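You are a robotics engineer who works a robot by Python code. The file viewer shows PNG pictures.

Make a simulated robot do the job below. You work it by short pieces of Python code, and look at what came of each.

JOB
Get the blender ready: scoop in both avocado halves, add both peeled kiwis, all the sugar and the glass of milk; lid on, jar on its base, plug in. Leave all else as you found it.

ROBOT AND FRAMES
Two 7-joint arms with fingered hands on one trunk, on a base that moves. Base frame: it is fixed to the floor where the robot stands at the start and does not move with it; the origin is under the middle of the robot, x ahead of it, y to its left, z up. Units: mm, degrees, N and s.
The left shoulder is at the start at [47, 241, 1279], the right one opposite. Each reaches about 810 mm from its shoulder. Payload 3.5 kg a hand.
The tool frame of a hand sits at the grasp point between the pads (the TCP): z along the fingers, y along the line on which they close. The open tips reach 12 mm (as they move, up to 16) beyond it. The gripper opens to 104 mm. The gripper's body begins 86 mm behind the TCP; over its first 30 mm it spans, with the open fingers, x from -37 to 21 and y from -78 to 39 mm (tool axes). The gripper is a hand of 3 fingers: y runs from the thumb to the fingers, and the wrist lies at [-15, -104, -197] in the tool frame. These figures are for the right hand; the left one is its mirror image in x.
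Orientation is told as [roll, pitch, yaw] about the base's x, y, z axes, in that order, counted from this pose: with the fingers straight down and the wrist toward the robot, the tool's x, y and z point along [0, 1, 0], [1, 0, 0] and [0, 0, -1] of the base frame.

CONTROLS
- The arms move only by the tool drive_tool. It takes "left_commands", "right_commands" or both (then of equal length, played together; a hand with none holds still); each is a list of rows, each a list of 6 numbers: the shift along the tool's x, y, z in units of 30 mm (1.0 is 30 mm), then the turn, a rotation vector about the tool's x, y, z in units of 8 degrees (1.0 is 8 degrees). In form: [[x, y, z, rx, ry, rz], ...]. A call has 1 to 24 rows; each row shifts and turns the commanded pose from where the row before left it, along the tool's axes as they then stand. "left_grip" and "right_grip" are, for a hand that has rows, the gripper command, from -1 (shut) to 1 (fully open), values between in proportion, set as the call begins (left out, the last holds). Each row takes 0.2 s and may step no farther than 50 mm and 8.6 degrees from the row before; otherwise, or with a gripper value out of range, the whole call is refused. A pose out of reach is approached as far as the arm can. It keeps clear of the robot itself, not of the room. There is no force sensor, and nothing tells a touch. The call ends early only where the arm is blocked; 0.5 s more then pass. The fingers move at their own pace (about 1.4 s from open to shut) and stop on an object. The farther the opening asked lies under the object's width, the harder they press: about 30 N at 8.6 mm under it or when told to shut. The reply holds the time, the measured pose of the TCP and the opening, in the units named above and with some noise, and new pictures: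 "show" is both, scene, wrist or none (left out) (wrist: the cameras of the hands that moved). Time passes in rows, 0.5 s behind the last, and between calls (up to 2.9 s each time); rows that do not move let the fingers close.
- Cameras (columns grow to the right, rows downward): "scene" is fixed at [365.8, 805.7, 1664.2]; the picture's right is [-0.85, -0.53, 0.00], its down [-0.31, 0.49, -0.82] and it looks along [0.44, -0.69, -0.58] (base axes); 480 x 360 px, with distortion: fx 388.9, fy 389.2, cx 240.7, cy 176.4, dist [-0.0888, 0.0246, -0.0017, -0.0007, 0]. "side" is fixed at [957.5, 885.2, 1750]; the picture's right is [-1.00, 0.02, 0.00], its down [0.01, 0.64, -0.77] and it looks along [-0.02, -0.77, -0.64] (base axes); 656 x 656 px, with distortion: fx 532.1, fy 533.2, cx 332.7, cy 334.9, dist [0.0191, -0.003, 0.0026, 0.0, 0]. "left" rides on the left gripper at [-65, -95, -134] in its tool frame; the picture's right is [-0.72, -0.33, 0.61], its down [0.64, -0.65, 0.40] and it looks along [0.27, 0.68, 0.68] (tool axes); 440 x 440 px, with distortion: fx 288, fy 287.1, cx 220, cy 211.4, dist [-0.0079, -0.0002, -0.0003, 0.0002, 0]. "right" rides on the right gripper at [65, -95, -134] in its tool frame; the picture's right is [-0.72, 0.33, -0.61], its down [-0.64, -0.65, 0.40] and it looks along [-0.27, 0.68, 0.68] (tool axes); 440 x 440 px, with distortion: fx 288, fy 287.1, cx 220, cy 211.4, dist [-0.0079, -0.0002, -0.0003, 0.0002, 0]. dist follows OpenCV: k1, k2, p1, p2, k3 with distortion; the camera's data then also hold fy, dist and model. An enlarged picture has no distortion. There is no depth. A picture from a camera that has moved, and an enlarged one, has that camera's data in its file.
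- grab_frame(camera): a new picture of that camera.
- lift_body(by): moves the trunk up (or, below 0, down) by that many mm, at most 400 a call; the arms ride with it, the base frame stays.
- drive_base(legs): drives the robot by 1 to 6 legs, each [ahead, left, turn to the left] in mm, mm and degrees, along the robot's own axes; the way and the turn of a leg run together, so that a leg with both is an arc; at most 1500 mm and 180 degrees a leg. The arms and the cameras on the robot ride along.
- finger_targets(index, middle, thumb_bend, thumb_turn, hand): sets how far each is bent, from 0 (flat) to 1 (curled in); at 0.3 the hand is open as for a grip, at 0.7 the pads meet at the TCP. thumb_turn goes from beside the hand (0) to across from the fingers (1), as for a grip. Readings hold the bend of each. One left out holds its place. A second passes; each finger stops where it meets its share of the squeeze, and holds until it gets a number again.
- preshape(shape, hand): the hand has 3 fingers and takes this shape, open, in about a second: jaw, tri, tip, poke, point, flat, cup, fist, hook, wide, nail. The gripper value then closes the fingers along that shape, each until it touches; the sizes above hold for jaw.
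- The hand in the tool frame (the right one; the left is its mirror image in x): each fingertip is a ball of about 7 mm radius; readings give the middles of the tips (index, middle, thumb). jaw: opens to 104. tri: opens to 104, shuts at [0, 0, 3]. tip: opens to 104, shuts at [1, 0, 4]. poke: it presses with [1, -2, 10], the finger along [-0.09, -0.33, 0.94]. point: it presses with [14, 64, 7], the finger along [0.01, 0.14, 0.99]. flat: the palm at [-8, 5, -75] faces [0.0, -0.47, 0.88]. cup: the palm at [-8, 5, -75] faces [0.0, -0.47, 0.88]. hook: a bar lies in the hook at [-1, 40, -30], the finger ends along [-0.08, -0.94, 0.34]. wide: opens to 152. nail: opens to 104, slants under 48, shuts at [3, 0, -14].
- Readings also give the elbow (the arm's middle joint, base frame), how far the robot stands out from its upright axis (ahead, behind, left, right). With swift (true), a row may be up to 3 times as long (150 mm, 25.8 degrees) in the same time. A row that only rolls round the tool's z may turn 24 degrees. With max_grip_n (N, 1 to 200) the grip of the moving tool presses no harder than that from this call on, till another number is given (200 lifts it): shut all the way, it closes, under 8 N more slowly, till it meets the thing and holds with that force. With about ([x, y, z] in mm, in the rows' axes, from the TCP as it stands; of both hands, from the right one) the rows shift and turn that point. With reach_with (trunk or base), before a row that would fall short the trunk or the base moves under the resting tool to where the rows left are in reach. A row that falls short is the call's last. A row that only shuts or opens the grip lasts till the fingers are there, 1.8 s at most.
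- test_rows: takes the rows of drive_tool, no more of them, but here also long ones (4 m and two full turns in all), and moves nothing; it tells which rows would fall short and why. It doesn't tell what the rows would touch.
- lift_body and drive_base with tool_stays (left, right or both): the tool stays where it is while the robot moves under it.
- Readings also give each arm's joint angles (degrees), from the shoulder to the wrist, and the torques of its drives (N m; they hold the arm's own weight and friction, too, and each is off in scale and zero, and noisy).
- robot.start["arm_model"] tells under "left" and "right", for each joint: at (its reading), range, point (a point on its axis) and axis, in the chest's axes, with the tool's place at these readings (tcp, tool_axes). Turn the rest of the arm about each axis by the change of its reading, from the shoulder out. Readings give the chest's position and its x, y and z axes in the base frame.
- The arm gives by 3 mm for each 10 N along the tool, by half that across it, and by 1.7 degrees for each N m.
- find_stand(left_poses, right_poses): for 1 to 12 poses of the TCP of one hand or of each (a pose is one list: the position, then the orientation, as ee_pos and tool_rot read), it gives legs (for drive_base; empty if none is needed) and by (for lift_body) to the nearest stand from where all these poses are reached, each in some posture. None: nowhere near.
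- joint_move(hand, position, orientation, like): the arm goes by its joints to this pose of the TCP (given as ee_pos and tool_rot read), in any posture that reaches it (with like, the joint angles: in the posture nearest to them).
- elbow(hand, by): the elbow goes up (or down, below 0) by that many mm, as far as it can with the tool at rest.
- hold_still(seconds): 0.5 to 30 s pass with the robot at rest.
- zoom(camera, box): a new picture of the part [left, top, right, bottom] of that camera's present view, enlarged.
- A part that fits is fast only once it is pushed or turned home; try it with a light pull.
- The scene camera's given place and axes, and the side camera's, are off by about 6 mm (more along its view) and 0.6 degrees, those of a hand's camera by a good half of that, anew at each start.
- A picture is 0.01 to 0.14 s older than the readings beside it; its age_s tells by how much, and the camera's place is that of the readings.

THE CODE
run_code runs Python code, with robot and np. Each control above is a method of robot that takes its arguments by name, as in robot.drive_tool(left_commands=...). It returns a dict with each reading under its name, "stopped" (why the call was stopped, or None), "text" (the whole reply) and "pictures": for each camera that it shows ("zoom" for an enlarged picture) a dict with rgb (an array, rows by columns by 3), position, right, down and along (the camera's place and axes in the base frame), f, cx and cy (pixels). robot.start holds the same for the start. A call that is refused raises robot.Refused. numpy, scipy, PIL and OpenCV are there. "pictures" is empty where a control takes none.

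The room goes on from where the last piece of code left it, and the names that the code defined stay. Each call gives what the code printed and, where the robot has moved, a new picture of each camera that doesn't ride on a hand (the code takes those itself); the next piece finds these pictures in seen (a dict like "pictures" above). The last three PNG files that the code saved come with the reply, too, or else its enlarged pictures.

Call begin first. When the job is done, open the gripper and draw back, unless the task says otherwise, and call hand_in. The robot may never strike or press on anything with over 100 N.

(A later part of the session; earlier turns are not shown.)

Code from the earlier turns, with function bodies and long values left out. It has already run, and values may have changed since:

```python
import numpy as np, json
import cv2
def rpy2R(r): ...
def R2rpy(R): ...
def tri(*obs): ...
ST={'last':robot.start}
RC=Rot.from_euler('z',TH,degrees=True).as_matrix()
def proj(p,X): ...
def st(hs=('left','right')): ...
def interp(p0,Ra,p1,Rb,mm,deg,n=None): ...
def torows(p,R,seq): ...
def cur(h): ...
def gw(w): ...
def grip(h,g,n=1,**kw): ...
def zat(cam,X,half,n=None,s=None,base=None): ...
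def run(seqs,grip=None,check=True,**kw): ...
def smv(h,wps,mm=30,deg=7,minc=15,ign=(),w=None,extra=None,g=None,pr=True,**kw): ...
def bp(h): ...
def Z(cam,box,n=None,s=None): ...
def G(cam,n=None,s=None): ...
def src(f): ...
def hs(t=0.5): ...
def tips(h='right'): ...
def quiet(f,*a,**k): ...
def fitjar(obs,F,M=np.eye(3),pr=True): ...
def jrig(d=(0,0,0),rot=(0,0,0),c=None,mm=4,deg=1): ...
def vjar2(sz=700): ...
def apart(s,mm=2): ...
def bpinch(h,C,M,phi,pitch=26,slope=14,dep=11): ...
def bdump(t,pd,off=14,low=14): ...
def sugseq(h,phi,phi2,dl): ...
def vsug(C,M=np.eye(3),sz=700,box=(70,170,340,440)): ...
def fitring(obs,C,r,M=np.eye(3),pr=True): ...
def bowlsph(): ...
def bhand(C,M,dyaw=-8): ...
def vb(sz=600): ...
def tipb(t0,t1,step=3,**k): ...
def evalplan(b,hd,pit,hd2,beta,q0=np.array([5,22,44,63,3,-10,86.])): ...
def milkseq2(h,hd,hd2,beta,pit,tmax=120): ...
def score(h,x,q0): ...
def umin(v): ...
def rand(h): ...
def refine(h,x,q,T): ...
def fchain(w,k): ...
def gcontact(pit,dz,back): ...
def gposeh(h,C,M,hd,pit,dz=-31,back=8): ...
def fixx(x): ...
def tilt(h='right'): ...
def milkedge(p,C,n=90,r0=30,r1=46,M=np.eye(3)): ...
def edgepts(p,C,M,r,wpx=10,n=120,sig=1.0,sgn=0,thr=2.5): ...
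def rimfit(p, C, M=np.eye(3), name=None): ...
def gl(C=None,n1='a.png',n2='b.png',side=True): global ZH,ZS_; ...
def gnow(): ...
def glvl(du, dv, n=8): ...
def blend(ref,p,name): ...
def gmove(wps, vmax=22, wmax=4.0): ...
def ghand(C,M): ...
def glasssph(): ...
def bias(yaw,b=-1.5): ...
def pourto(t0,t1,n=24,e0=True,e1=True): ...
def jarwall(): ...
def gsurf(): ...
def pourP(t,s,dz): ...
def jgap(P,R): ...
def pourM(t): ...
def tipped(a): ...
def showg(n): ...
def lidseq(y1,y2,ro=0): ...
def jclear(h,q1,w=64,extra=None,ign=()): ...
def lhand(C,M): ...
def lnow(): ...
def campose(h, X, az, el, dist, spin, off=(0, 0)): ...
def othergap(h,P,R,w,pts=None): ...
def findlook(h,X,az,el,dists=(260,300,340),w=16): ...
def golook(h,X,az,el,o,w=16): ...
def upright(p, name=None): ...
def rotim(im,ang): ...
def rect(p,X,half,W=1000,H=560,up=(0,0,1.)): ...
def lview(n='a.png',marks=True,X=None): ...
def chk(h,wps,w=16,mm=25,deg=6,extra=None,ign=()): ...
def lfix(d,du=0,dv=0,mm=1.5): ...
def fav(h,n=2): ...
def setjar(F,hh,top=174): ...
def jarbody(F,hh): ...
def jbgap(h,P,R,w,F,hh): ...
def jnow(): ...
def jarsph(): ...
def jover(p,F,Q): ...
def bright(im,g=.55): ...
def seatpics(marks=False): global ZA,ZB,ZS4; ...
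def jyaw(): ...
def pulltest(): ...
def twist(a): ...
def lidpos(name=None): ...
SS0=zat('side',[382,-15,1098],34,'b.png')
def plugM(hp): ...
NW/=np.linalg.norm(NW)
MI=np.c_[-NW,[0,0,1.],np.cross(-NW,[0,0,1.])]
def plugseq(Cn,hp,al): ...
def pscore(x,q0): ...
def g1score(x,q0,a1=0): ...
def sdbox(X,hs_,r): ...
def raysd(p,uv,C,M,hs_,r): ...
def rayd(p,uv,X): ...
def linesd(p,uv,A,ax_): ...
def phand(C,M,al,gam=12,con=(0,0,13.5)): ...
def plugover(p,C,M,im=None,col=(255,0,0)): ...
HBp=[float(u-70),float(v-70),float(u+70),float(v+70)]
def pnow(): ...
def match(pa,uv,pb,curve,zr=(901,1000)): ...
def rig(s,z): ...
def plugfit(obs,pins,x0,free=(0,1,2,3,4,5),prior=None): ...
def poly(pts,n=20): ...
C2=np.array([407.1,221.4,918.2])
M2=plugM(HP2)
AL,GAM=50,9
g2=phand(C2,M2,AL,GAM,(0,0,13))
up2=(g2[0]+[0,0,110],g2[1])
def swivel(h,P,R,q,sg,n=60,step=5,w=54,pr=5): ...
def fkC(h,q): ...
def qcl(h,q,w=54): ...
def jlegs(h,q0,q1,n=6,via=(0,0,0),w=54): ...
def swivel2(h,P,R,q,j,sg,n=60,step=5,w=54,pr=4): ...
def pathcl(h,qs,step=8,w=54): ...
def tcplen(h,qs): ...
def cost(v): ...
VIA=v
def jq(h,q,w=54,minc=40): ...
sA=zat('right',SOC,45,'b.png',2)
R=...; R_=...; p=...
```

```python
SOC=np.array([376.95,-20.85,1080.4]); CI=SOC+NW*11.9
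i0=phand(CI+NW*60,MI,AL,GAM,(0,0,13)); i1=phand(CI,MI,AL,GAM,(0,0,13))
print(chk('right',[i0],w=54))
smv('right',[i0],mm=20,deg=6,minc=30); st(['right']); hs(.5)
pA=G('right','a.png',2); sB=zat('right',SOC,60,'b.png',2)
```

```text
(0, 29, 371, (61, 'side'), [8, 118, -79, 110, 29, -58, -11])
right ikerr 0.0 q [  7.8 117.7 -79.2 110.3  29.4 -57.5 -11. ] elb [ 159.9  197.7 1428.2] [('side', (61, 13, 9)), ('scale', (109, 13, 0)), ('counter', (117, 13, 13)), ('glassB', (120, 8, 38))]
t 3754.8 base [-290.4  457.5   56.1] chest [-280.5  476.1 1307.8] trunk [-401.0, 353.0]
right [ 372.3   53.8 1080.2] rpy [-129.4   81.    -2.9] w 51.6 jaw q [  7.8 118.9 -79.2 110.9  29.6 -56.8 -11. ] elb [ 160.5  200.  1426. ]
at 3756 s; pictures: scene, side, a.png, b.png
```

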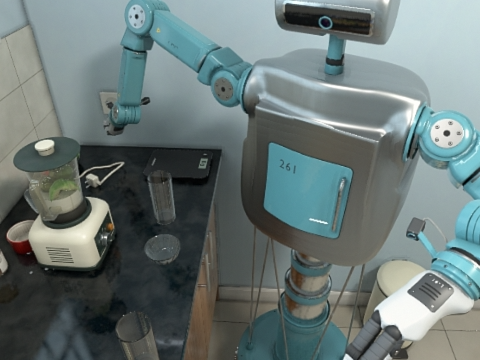

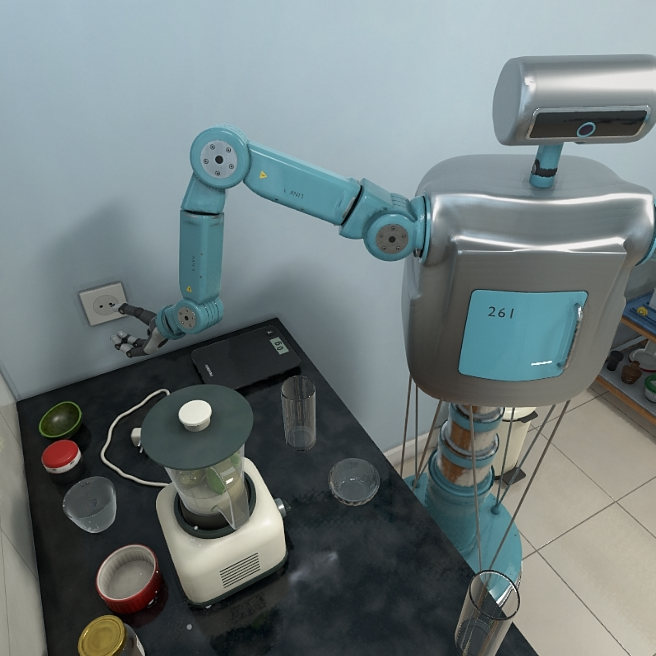

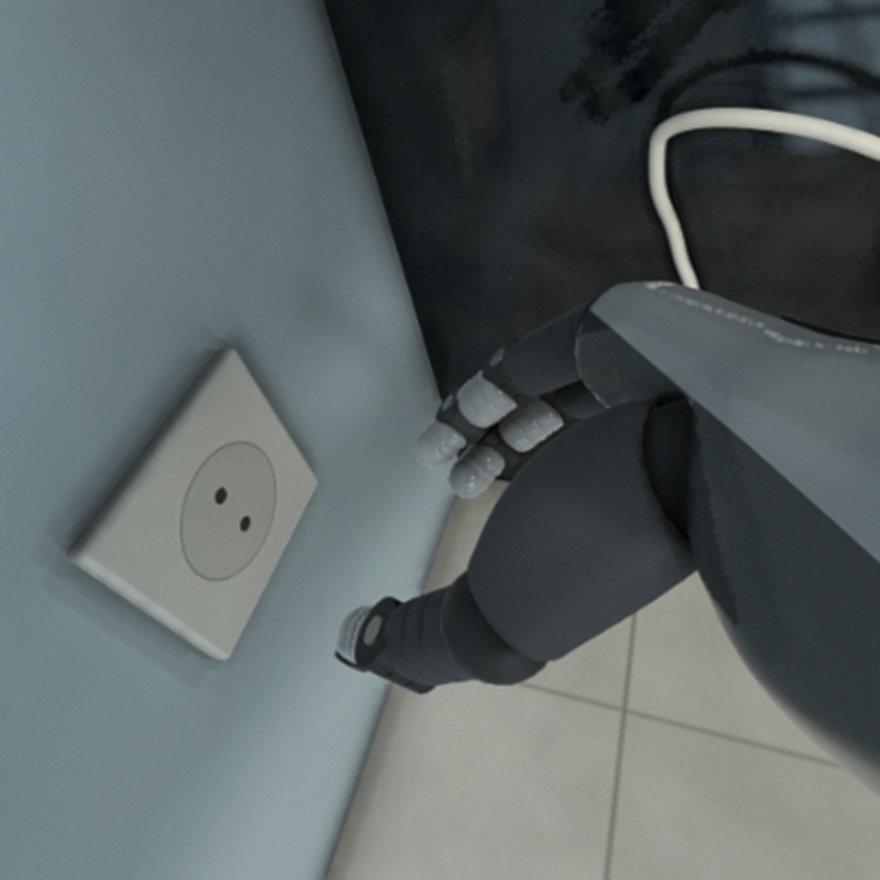

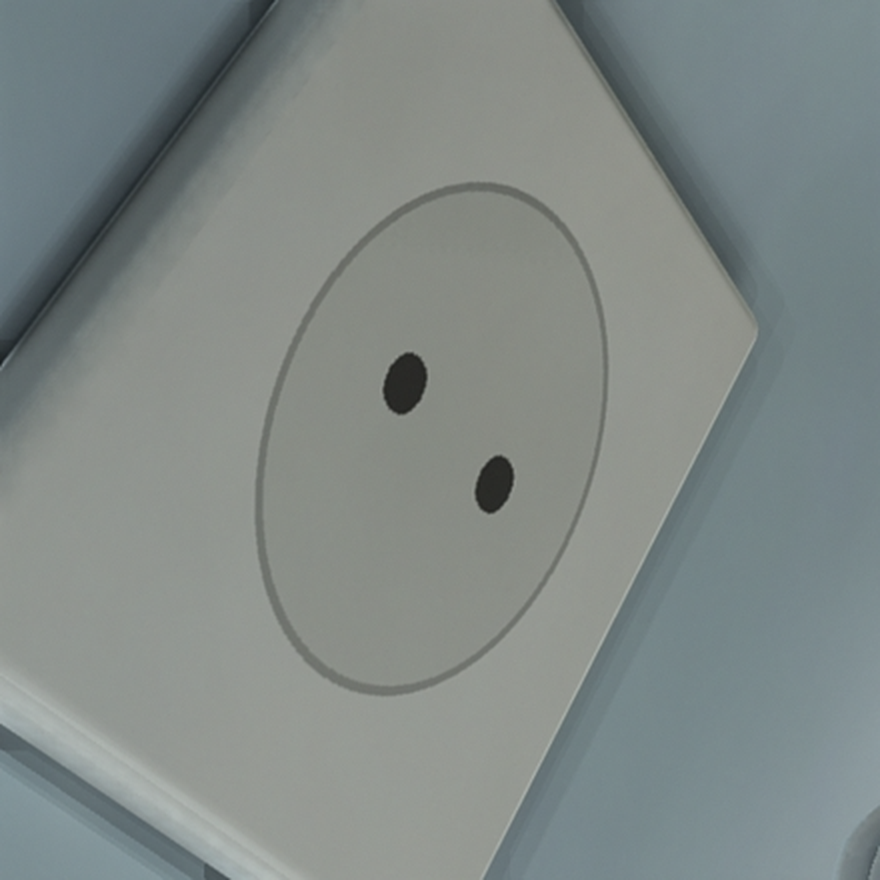

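```python
print(tri((sA,517,353),(sB,494.5,484.5)),tri((sA,373,533),(sB,405,383.5)))
print(tri((sA,517,353),(sB,494.5,484.5),(SS0,320,385)),tri((sA,373,533),(sB,405,383.5),(SS0,410,361)))
print(tri((sB,494.5,484.5),(SS0,320,385)),tri((sB,405,383.5),(SS0,410,361)))
print(chk('right',[up2],w=54))
smv('right',[up2],mm=20,deg=7,minc=30); st(['right']); hs(.5)
pA=G('right','a.png',2); pa2=zat('right',C2,45,'b.png',2)
```

```text
(array([ 386.2,  -20.4, 1080.2]), [0.3, 0.3]) (array([ 367.4,  -19.2, 1080.2]), [0.2, 0.2])
(array([ 386.4,  -20.9, 1080.3]), [0.2, 0.6, 0.5]) (array([ 367.6,  -19.6, 1080.3]), [0.1, 0.5, 0.4])
(array([ 386.7,  -21.2, 1080.1]), [0.5, 0.5]) (array([ 367.7,  -19.8, 1080.2]), [0.4, 0.4])
(0, 27, 371, (65, 'side'), [-34, 120, -76, 100, -59, -64, -75])
right ikerr 0.0 q [-34.4 120.  -76.2  99.7 -59.1 -63.6 -75.4] elb [ 205.   273.9 1402.5] [('side', (65, 0, 9)), ('scale', (75, 7, 10)), ('counter', (96, 7, 10)), ('glassB', (104, 5, 38))]
t 3763.7 base [-290.4  457.5   56.1] chest [-280.3  476.1 1307.8] trunk [-401.0, 353.0]
right [ 406.4  219.2 1039.1] rpy [ 49.8   8.8 -31.2] w 51.6 jaw q [-34.2 120.  -76.2  99.6 -59.1 -63.3 -75.8] elb [ 204.2  272.2 1404.3]
at 3765 s; pictures: scene, side, a.png, b.png
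```

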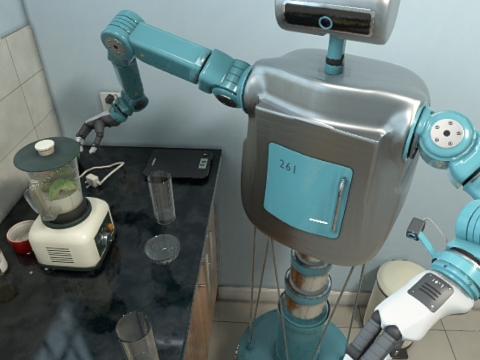

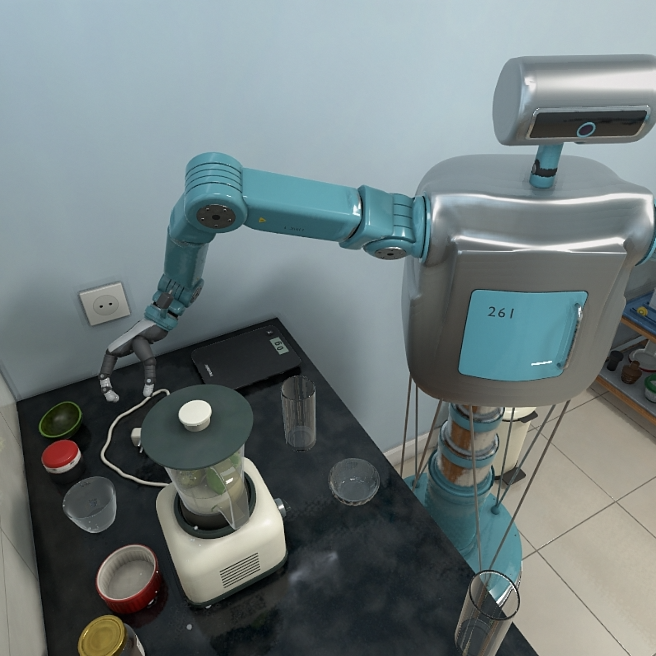

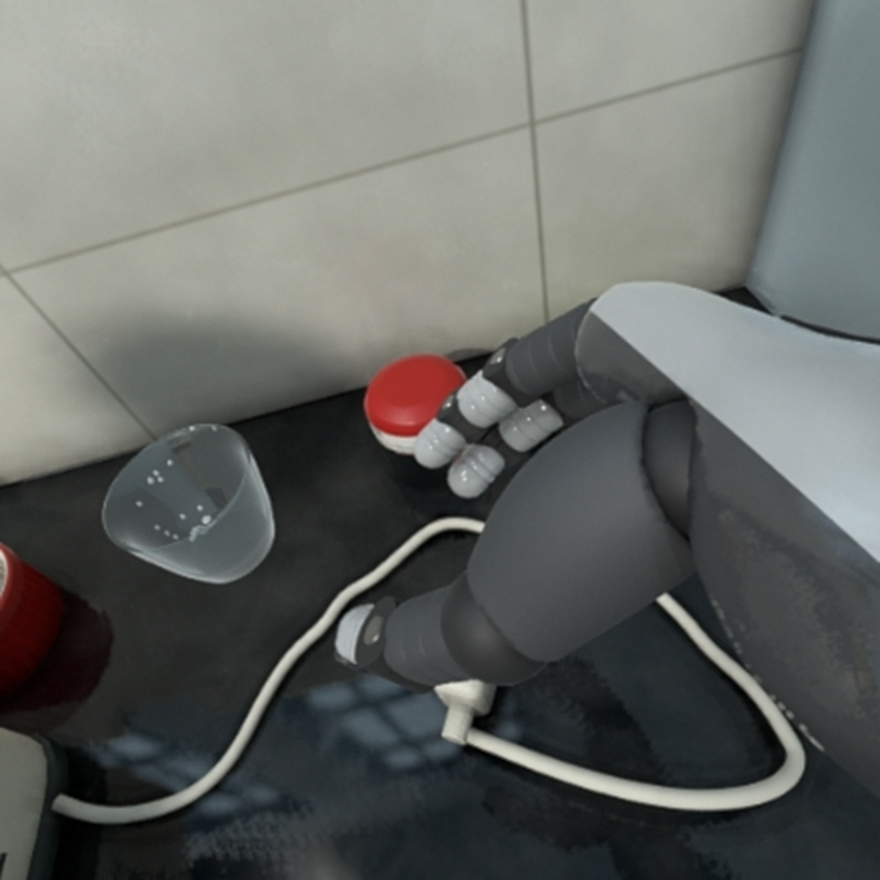

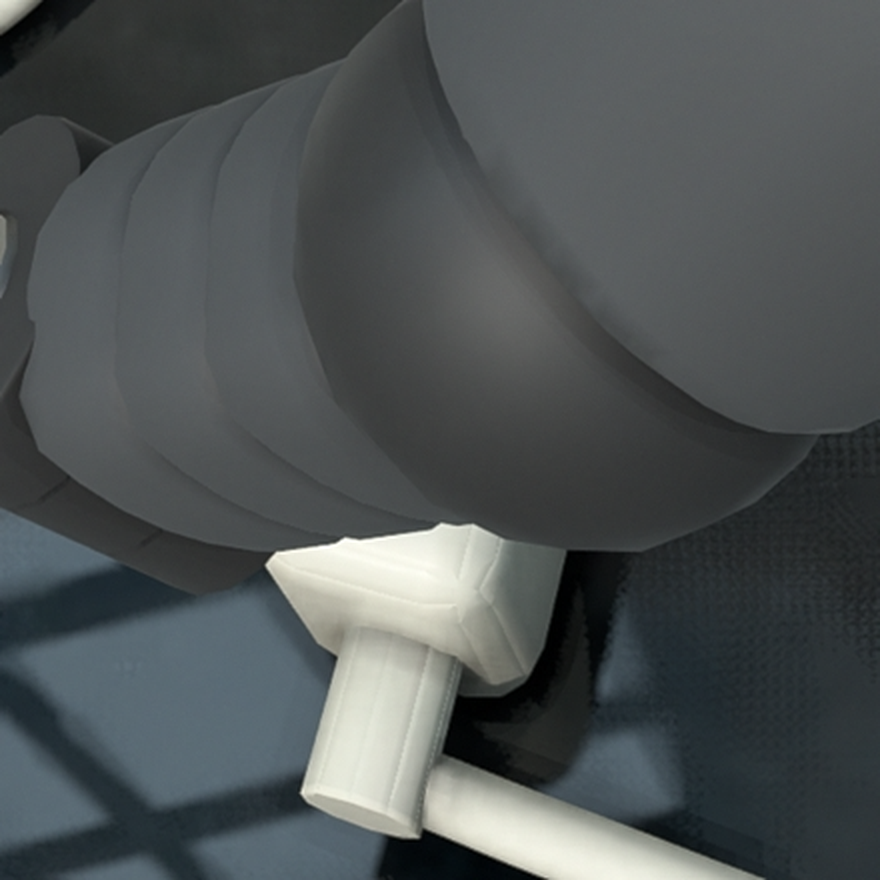

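```python
SOC=np.array([376.9,-20.0,1080.25]); CI=SOC+NW*11.9
smv('right',[(g2[0]+[0,0,22],g2[1])],mm=12,minc=10,g=gw(58)); hs(.8); st(['right'])
q=Z('right',HBp,None,2); cv2.imwrite('a.png',plugover(q,C2,M2)[...,::-1])
ps=zat('scene',np.array([400,205,930.]),30,'b.png',2)
print(((tips('right')-C2)@M2).round(1))
```

```text
right ikerr 0.3 q [-35.4 104.5 -64.8  88.8 -57.9 -56.5 -85.8] elb [ 200.8  225.7 1338.1] [('counter', (27, 7, 19)), ('shell2', (62, 7, 13)), ('scale', (75, 7, 36)), ('timer', (77, 6, 9))]
t 3770.6 base [-290.4  457.5   56.1] chest [-280.4  476.1 1307.8] trunk [-401.0, 353.0]
right [405.5 219.1 951.4] rpy [ 49.9   8.8 -31.4] w 59.5 jaw q [-34.4 104.4 -65.3  88.9 -57.9 -56.2 -86.4] elb [ 198.3  225.4 1339.6]
[[  4.5 -36.1  29.3]
 [ -6.8 -33.8  17.4]
 [ -0.3  37.5  35.7]]
at 3771 s; pictures: scene, side, a.png, b.png
```

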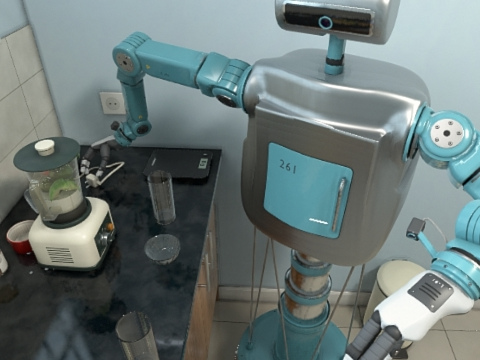

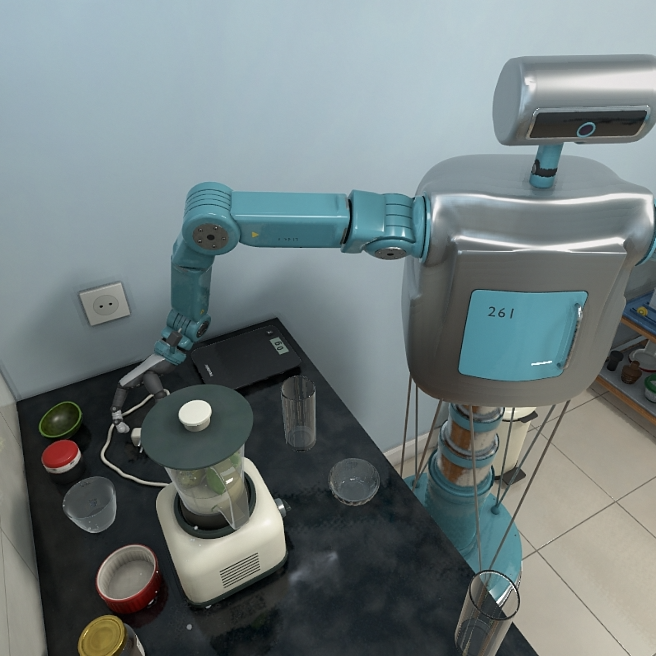

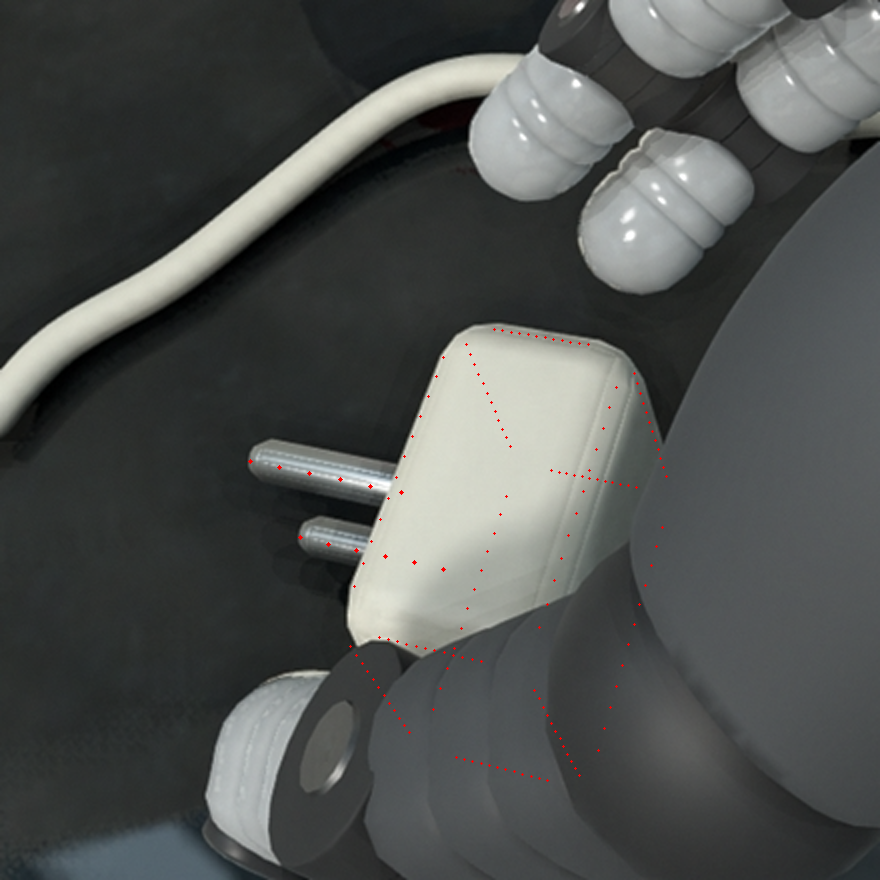

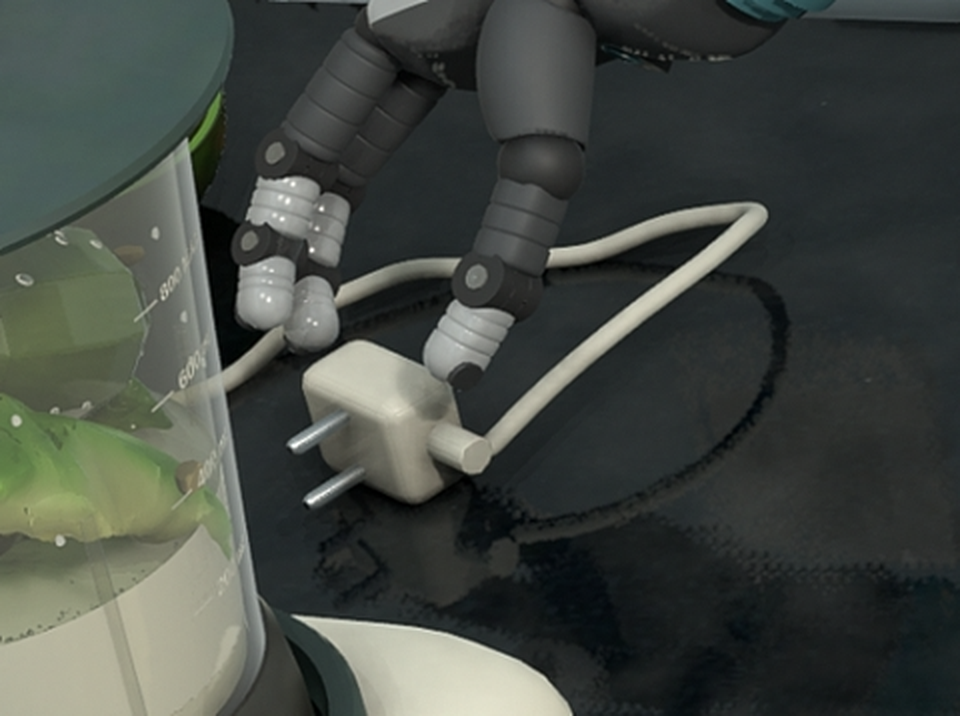

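```python
gP=g2[0]+M2@np.array([.4,-.7,0])+[0,0,.8]
f0=fav('right',2)
run({'right':[(gP+[0,0,z],g2[1]) for z in (16,10,6,3,1,0,0)]},{'right':gw(52)}); f=fav('right',2)-f0
print(f.round(1),((tips('right')-C2)@M2).round(1))
q=Z('right',HBp,None,2); cv2.imwrite('a.png',plugover(q,C2,M2)[...,::-1])
ps=zat('scene',np.array([400,210,925.]),22,'b.png',2)
```

```text
[ 0.4 -0.2 -0.4] [[  5.1 -33.8   8.4]
 [ -5.6 -31.2  -4.5]
 [  0.8  34.   14.9]]
at 3778 s; pictures: scene, side, a.png, b.png
```

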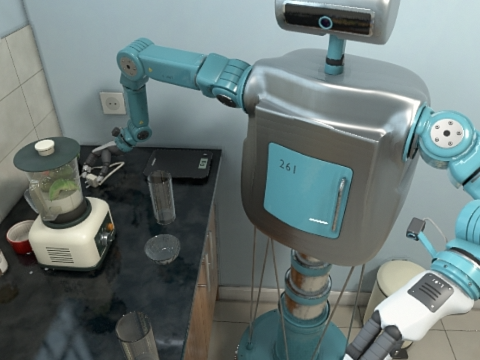

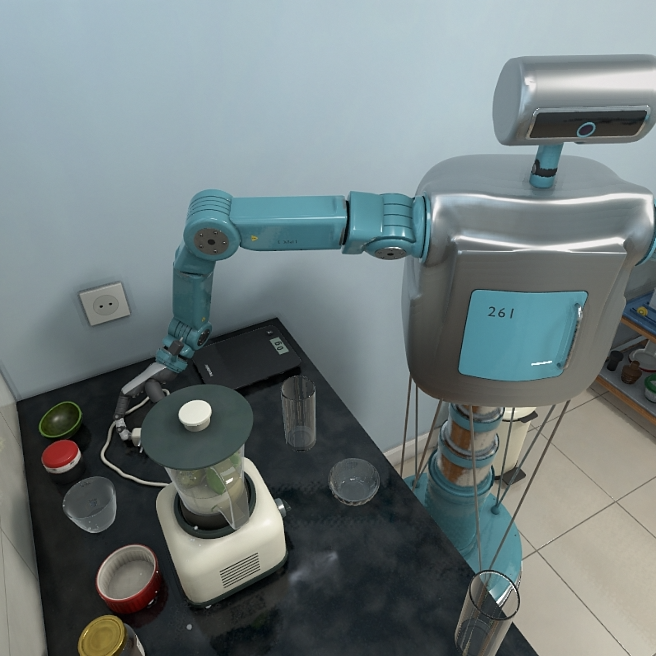

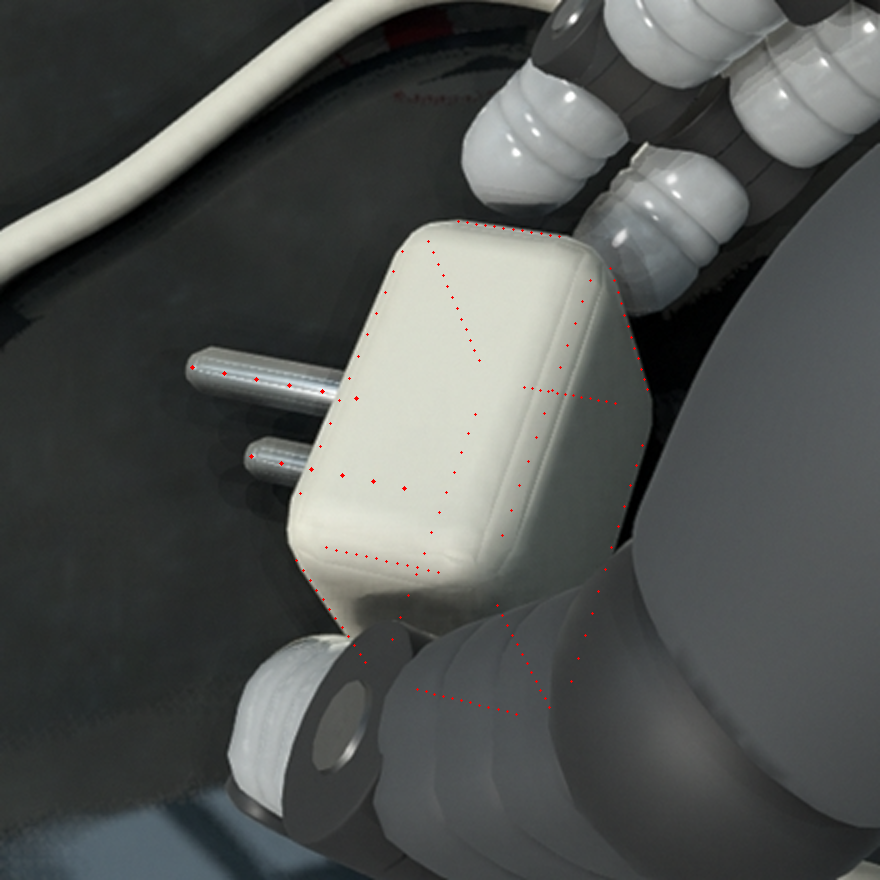

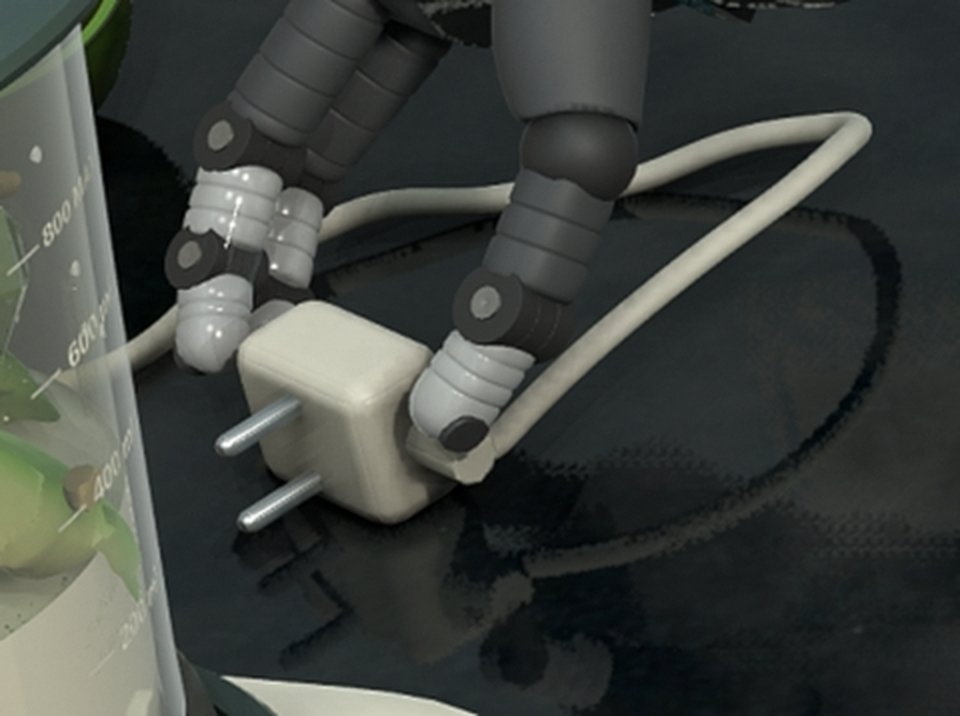

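```python
grip('right',-1,10,max_grip_n=3); hs(.5); print(ST['last']['right_gripper_width'],((tips('right')-C2)@M2).round(1).tolist())
q=Z('right',HBp,None,2); cv2.imwrite('a.png',plugover(q,C2,M2)[...,::-1])
grip('right',-1,5,max_grip_n=12); f=fav('right',2)-f0; print(f.round(1),ST['last']['right_gripper_width'],((tips('right')-C2)@M2).round(1).tolist())
q=Z('right',HBp,None,2); cv2.imwrite('b.png',plugover(q,C2,M2)[...,::-1])
ps=zat('scene',np.array([400,210,925.]),22,'c.png',2)
```

```text
36.5 [[4.8, -24.6, 9.8], [-5.5, -24.6, -3.2], [1.6, 28.0, 14.1]]
[ 0.5  0.1 -1.2] 33.7 [[4.5, -23.3, 9.9], [-5.8, -24.0, -3.6], [0.1, 27.2, 14.0]]
at 3787 s; pictures: scene, side, a.png, b.png, c.png
```

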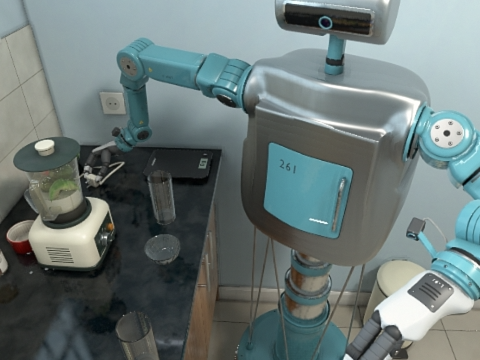

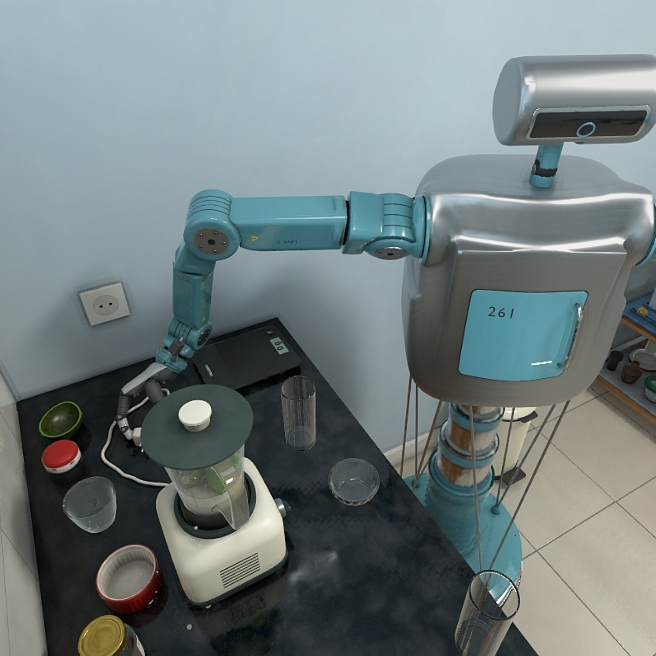

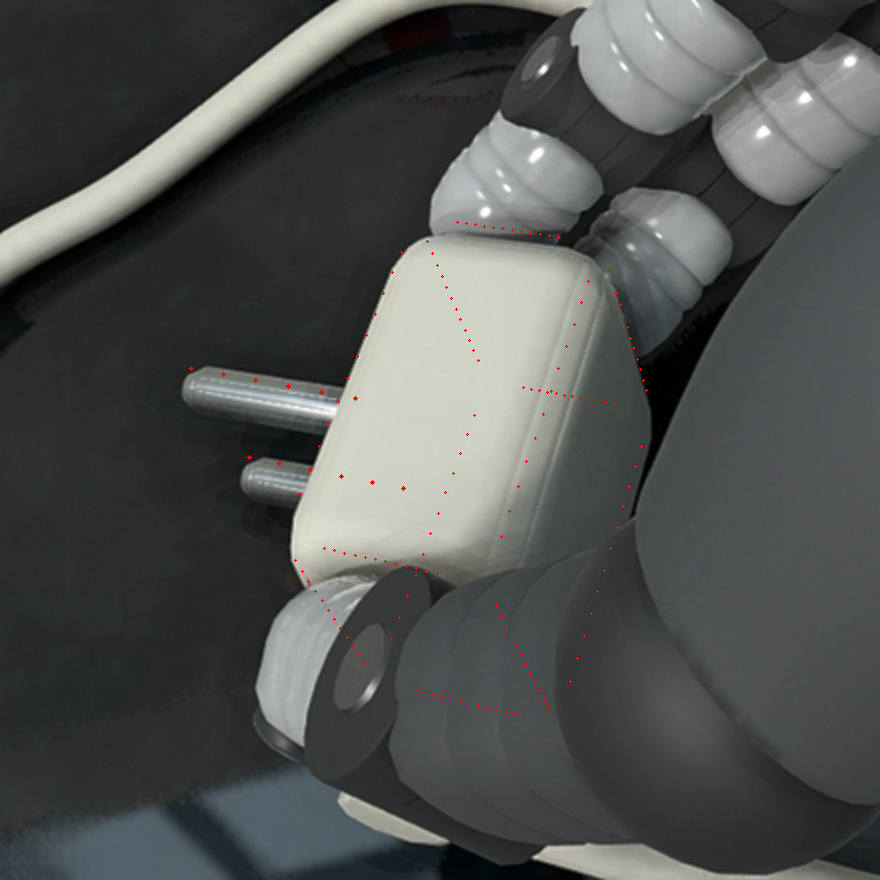

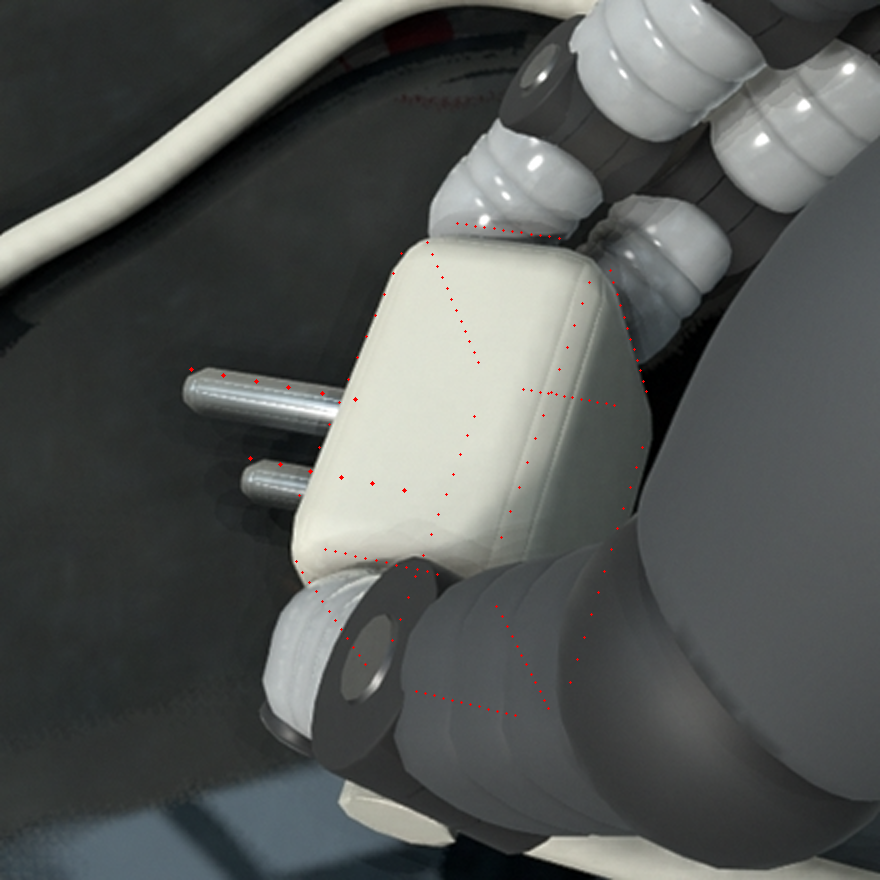

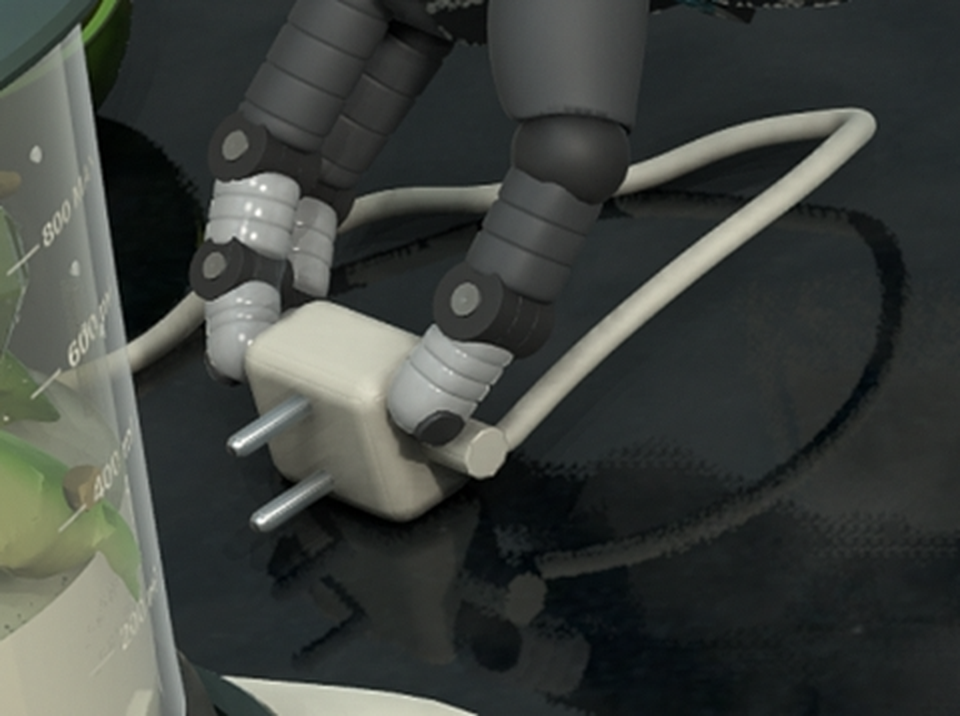

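```python
grip('right',-1,5,max_grip_n=18); grip('right',-1,5,max_grip_n=24); f=fav('right',2)-f0; print(f.round(1),ST['last']['right_gripper_width'],((tips('right')-C2)@M2).round(1).tolist())
q=Z('right',HBp,'a.png',2)
P_,R_=cur('right'); run({'right':[(P_+[0,0,z],R_) for z in (3,8,15,25,40)]}); hs(1)
print(ST['last']['right_gripper_width'],ST['last']['right_fingertips'])
qh=Z('right',HBp,'b.png',2)
ps=zat('scene',np.array([400,210,960.]),22,'c.png',2)
```

```text
[ 0.3 -0.1 -0.4] 31.8 [[5.0, -22.7, 9.8], [-5.8, -23.9, -3.7], [-0.6, 26.0, 12.8]]
31.9 [[5.5, 22.5, 4.1], [-11.5, 25.7, 4.3], [-0.2, -26.4, 3.0]]
at 3796 s; pictures: scene, side, a.png, b.png, c.png
```

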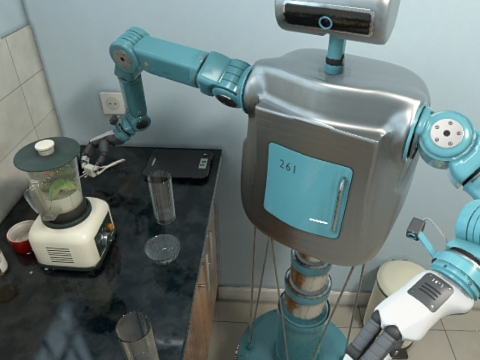

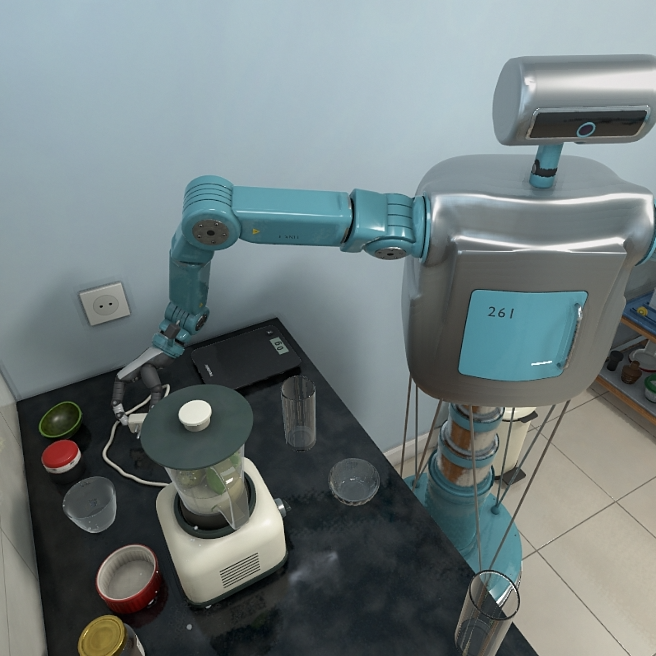

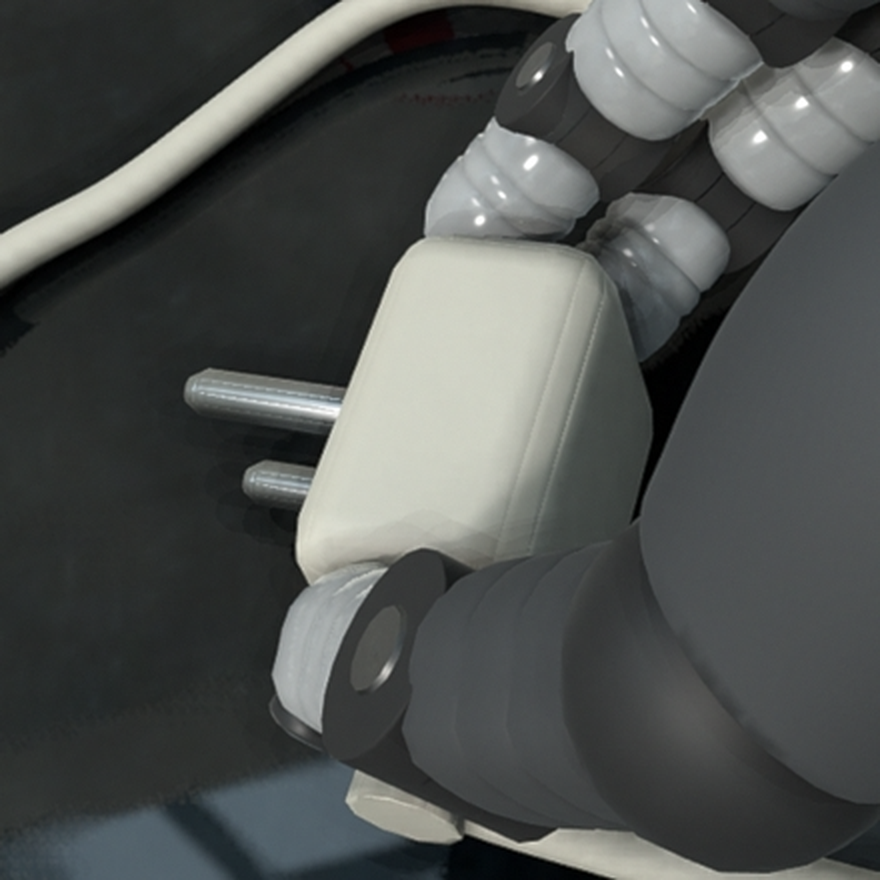

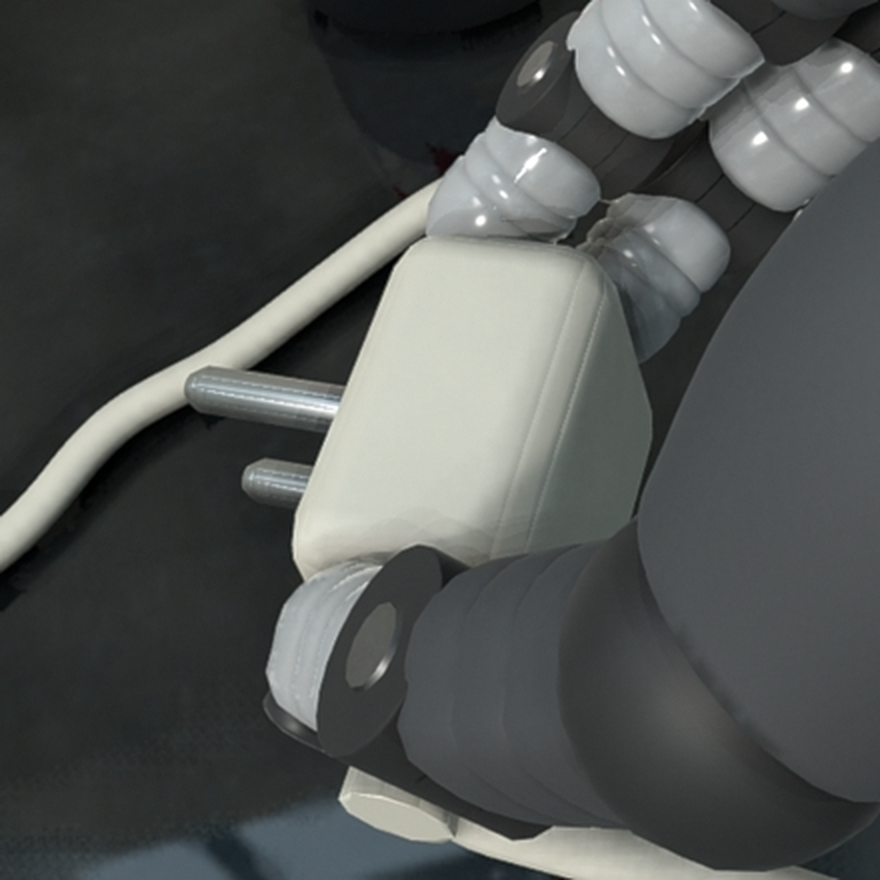

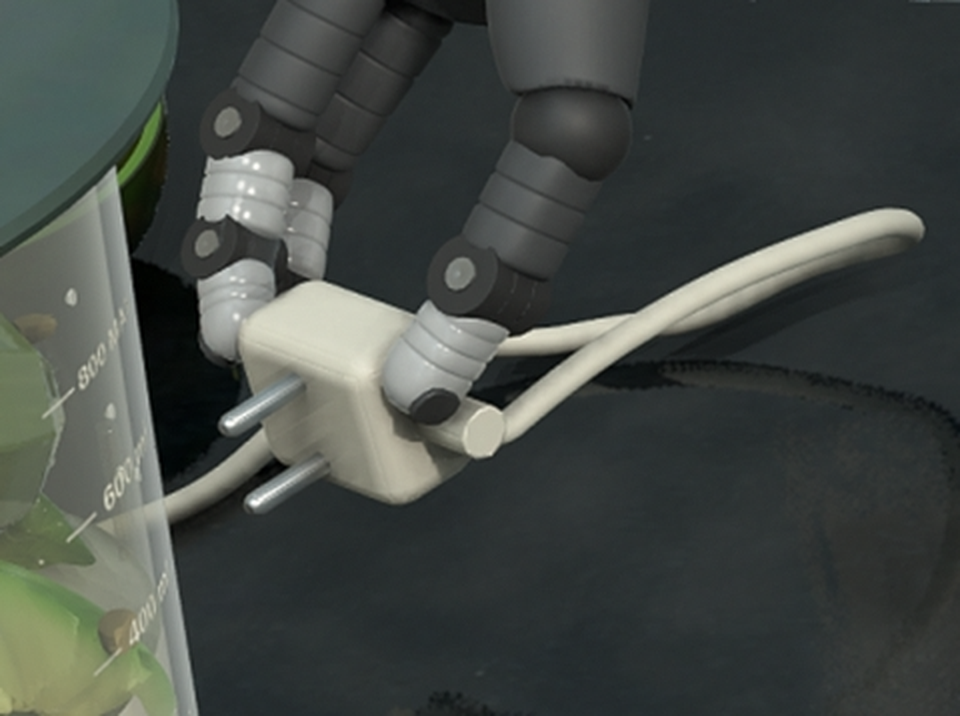

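```python
silH=[(430,237),(500,241),(575,246),(612,278),(652,420),(645,480),(294,525),(330,420),(365,335),(397,258),(300,580)]
pinsH=[(qh,(196,388),(29.7,-.2,9.5)),(qh,(253,479),(29.7,-.2,-9.5)),(qh,(330,409),(14.0,-.2,9.5))]
x,(Ch,Mh),r=plugfit([(qh,silH)],pinsH[:2]+[(ps,(227,427),(29.7,-.2,9.5)),(ps,(252,505),(29.7,-.2,-9.5))][:0],[405,224,958,58,0,0]); print(x.round(1),r.round(1))
print(np.round(proj(ps,Ch+Mh@[29.7,-.2,9.5])),np.round(proj(ps,Ch+Mh@[29.7,-.2,-9.5])))
p,R=bp('right'); PT=R.T@(Ch-p); PR=R.T@Mh; print(PT,PR.round(2))
def handfor(C,M): R=M@PR.T; return np.array(C)-R@PT,R
i0=handfor(CI+NW*60,MI); upn=(cur('right')[0]+[0,0,70],cur('right')[1])
AN=np.array([411,425,912.])
for P_,R_ in [upn]+interp(*upn,*i0,200,16):
    C_,M_=P_+R_@PT,R_@PR; print(C_.round(),((AN-C_)@M_).round(),(np.array([0,0,-1])@M_).round(1),((np.array([470,250,903])-C_)@M_).round())
```

```text
[405.2 220.3 958.   60.2   0.1   0.9] [-0.2 -0.4  0.2  0.1 -0.1  0.2 -0.2  0.3  0.1  0.2 -0.  -0.1  0.   0.   0.1]
[313. 428.] [336. 508.]
[-7.9 -0.5  7.5] [[ 0.6 -0.1  0.8]
 [-0.  -1.  -0.1]
 [ 0.8  0.1 -0.6]]
[ 406.  221. 1029.] [ 180.   94. -119.] [-0. -0. -1.] [  57.  -44. -125.]
[ 404.  208. 1033.] [ 147.  123. -158.] [-0.2 -0.1 -1. ] [  52.  -34. -139.]
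[ 402.  194. 1037.] [ 100.  146. -194.] [-0.3 -0.2 -0.9] [  40.  -24. -154.]
[ 400.  181. 1042.] [  42.  159. -223.] [-0.4 -0.3 -0.9] [  20.  -17. -168.]
[ 398.  166. 1047.] [ -26.  160. -243.] [-0.5 -0.4 -0.8] [  -6.  -13. -181.]
[ 397.  151. 1052.] [-100.  148. -250.] [-0.6 -0.5 -0.6] [ -38.  -15. -189.]
[ 395.  136. 1057.] [-174.  123. -244.] [-0.6 -0.6 -0.5] [ -75.  -24. -190.]
[ 393.  120. 1062.] [-244.   84. -222.] [-0.5 -0.8 -0.4] [-112.  -40. -184.]
[ 391.  103. 1067.] [-304.   32. -186.] [-0.4 -0.9 -0.2] [-147.  -65. -170.]
[ 388.   86. 1072.] [-348.  -29. -136.] [-0.3 -0.9 -0.1] [-177.  -97. -146.]
[ 385.   69. 1076.] [-373.  -98.  -75.] [-0.2 -1.  -0.1] [-196. -135. -114.]
[ 381.   52. 1080.] [-374. -168.   -6.] [-0. -1. -0.] [-203. -177.  -76.]
at 3799 s; pictures: none, as the robot has not moved
```

```python
CS=[upn]+interp(*upn,*i0,200,16)
print(chk('right',CS,w=33))
smv('right',CS[:7],mm=12,deg=4.5,minc=25); hs(.5); st(['right'])
q=G('right','a.png',2); qz=Z('right',HBp,'b.png',1); pd=zat('side',np.array([400,150,1000.]),90,'c.png',1.4)
```

```text
(0, 27, 371, (61, 'side'), [8, 120, -80, 111, 30, -54, -12])
right ikerr 0.3 q [-11.2 108.1 -81.4 113.1 -15.1 -79.6 -39.7] elb [ 187.2  210.8 1370.1] [('counter', (59, 0, 19)), ('scale', (78, 29, 10)), ('shell2', (79, 0, 13)), ('side', (82, 11, 38))]
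t 3809.3 base [-290.4  457.5   56.1] chest [-280.7  476.6 1307.4] trunk [-401.0, 353.0]
right [ 386.9  130.4 1059.4] rpy [104.   46.  -72.2] w 31.8 jaw q [-11.5 108.2 -81.1 113.4 -14.8 -79.7 -39.8] elb [ 187.2  211.8 1369.4]
at 3810 s; pictures: scene, side, a.png, b.png, c.png
```

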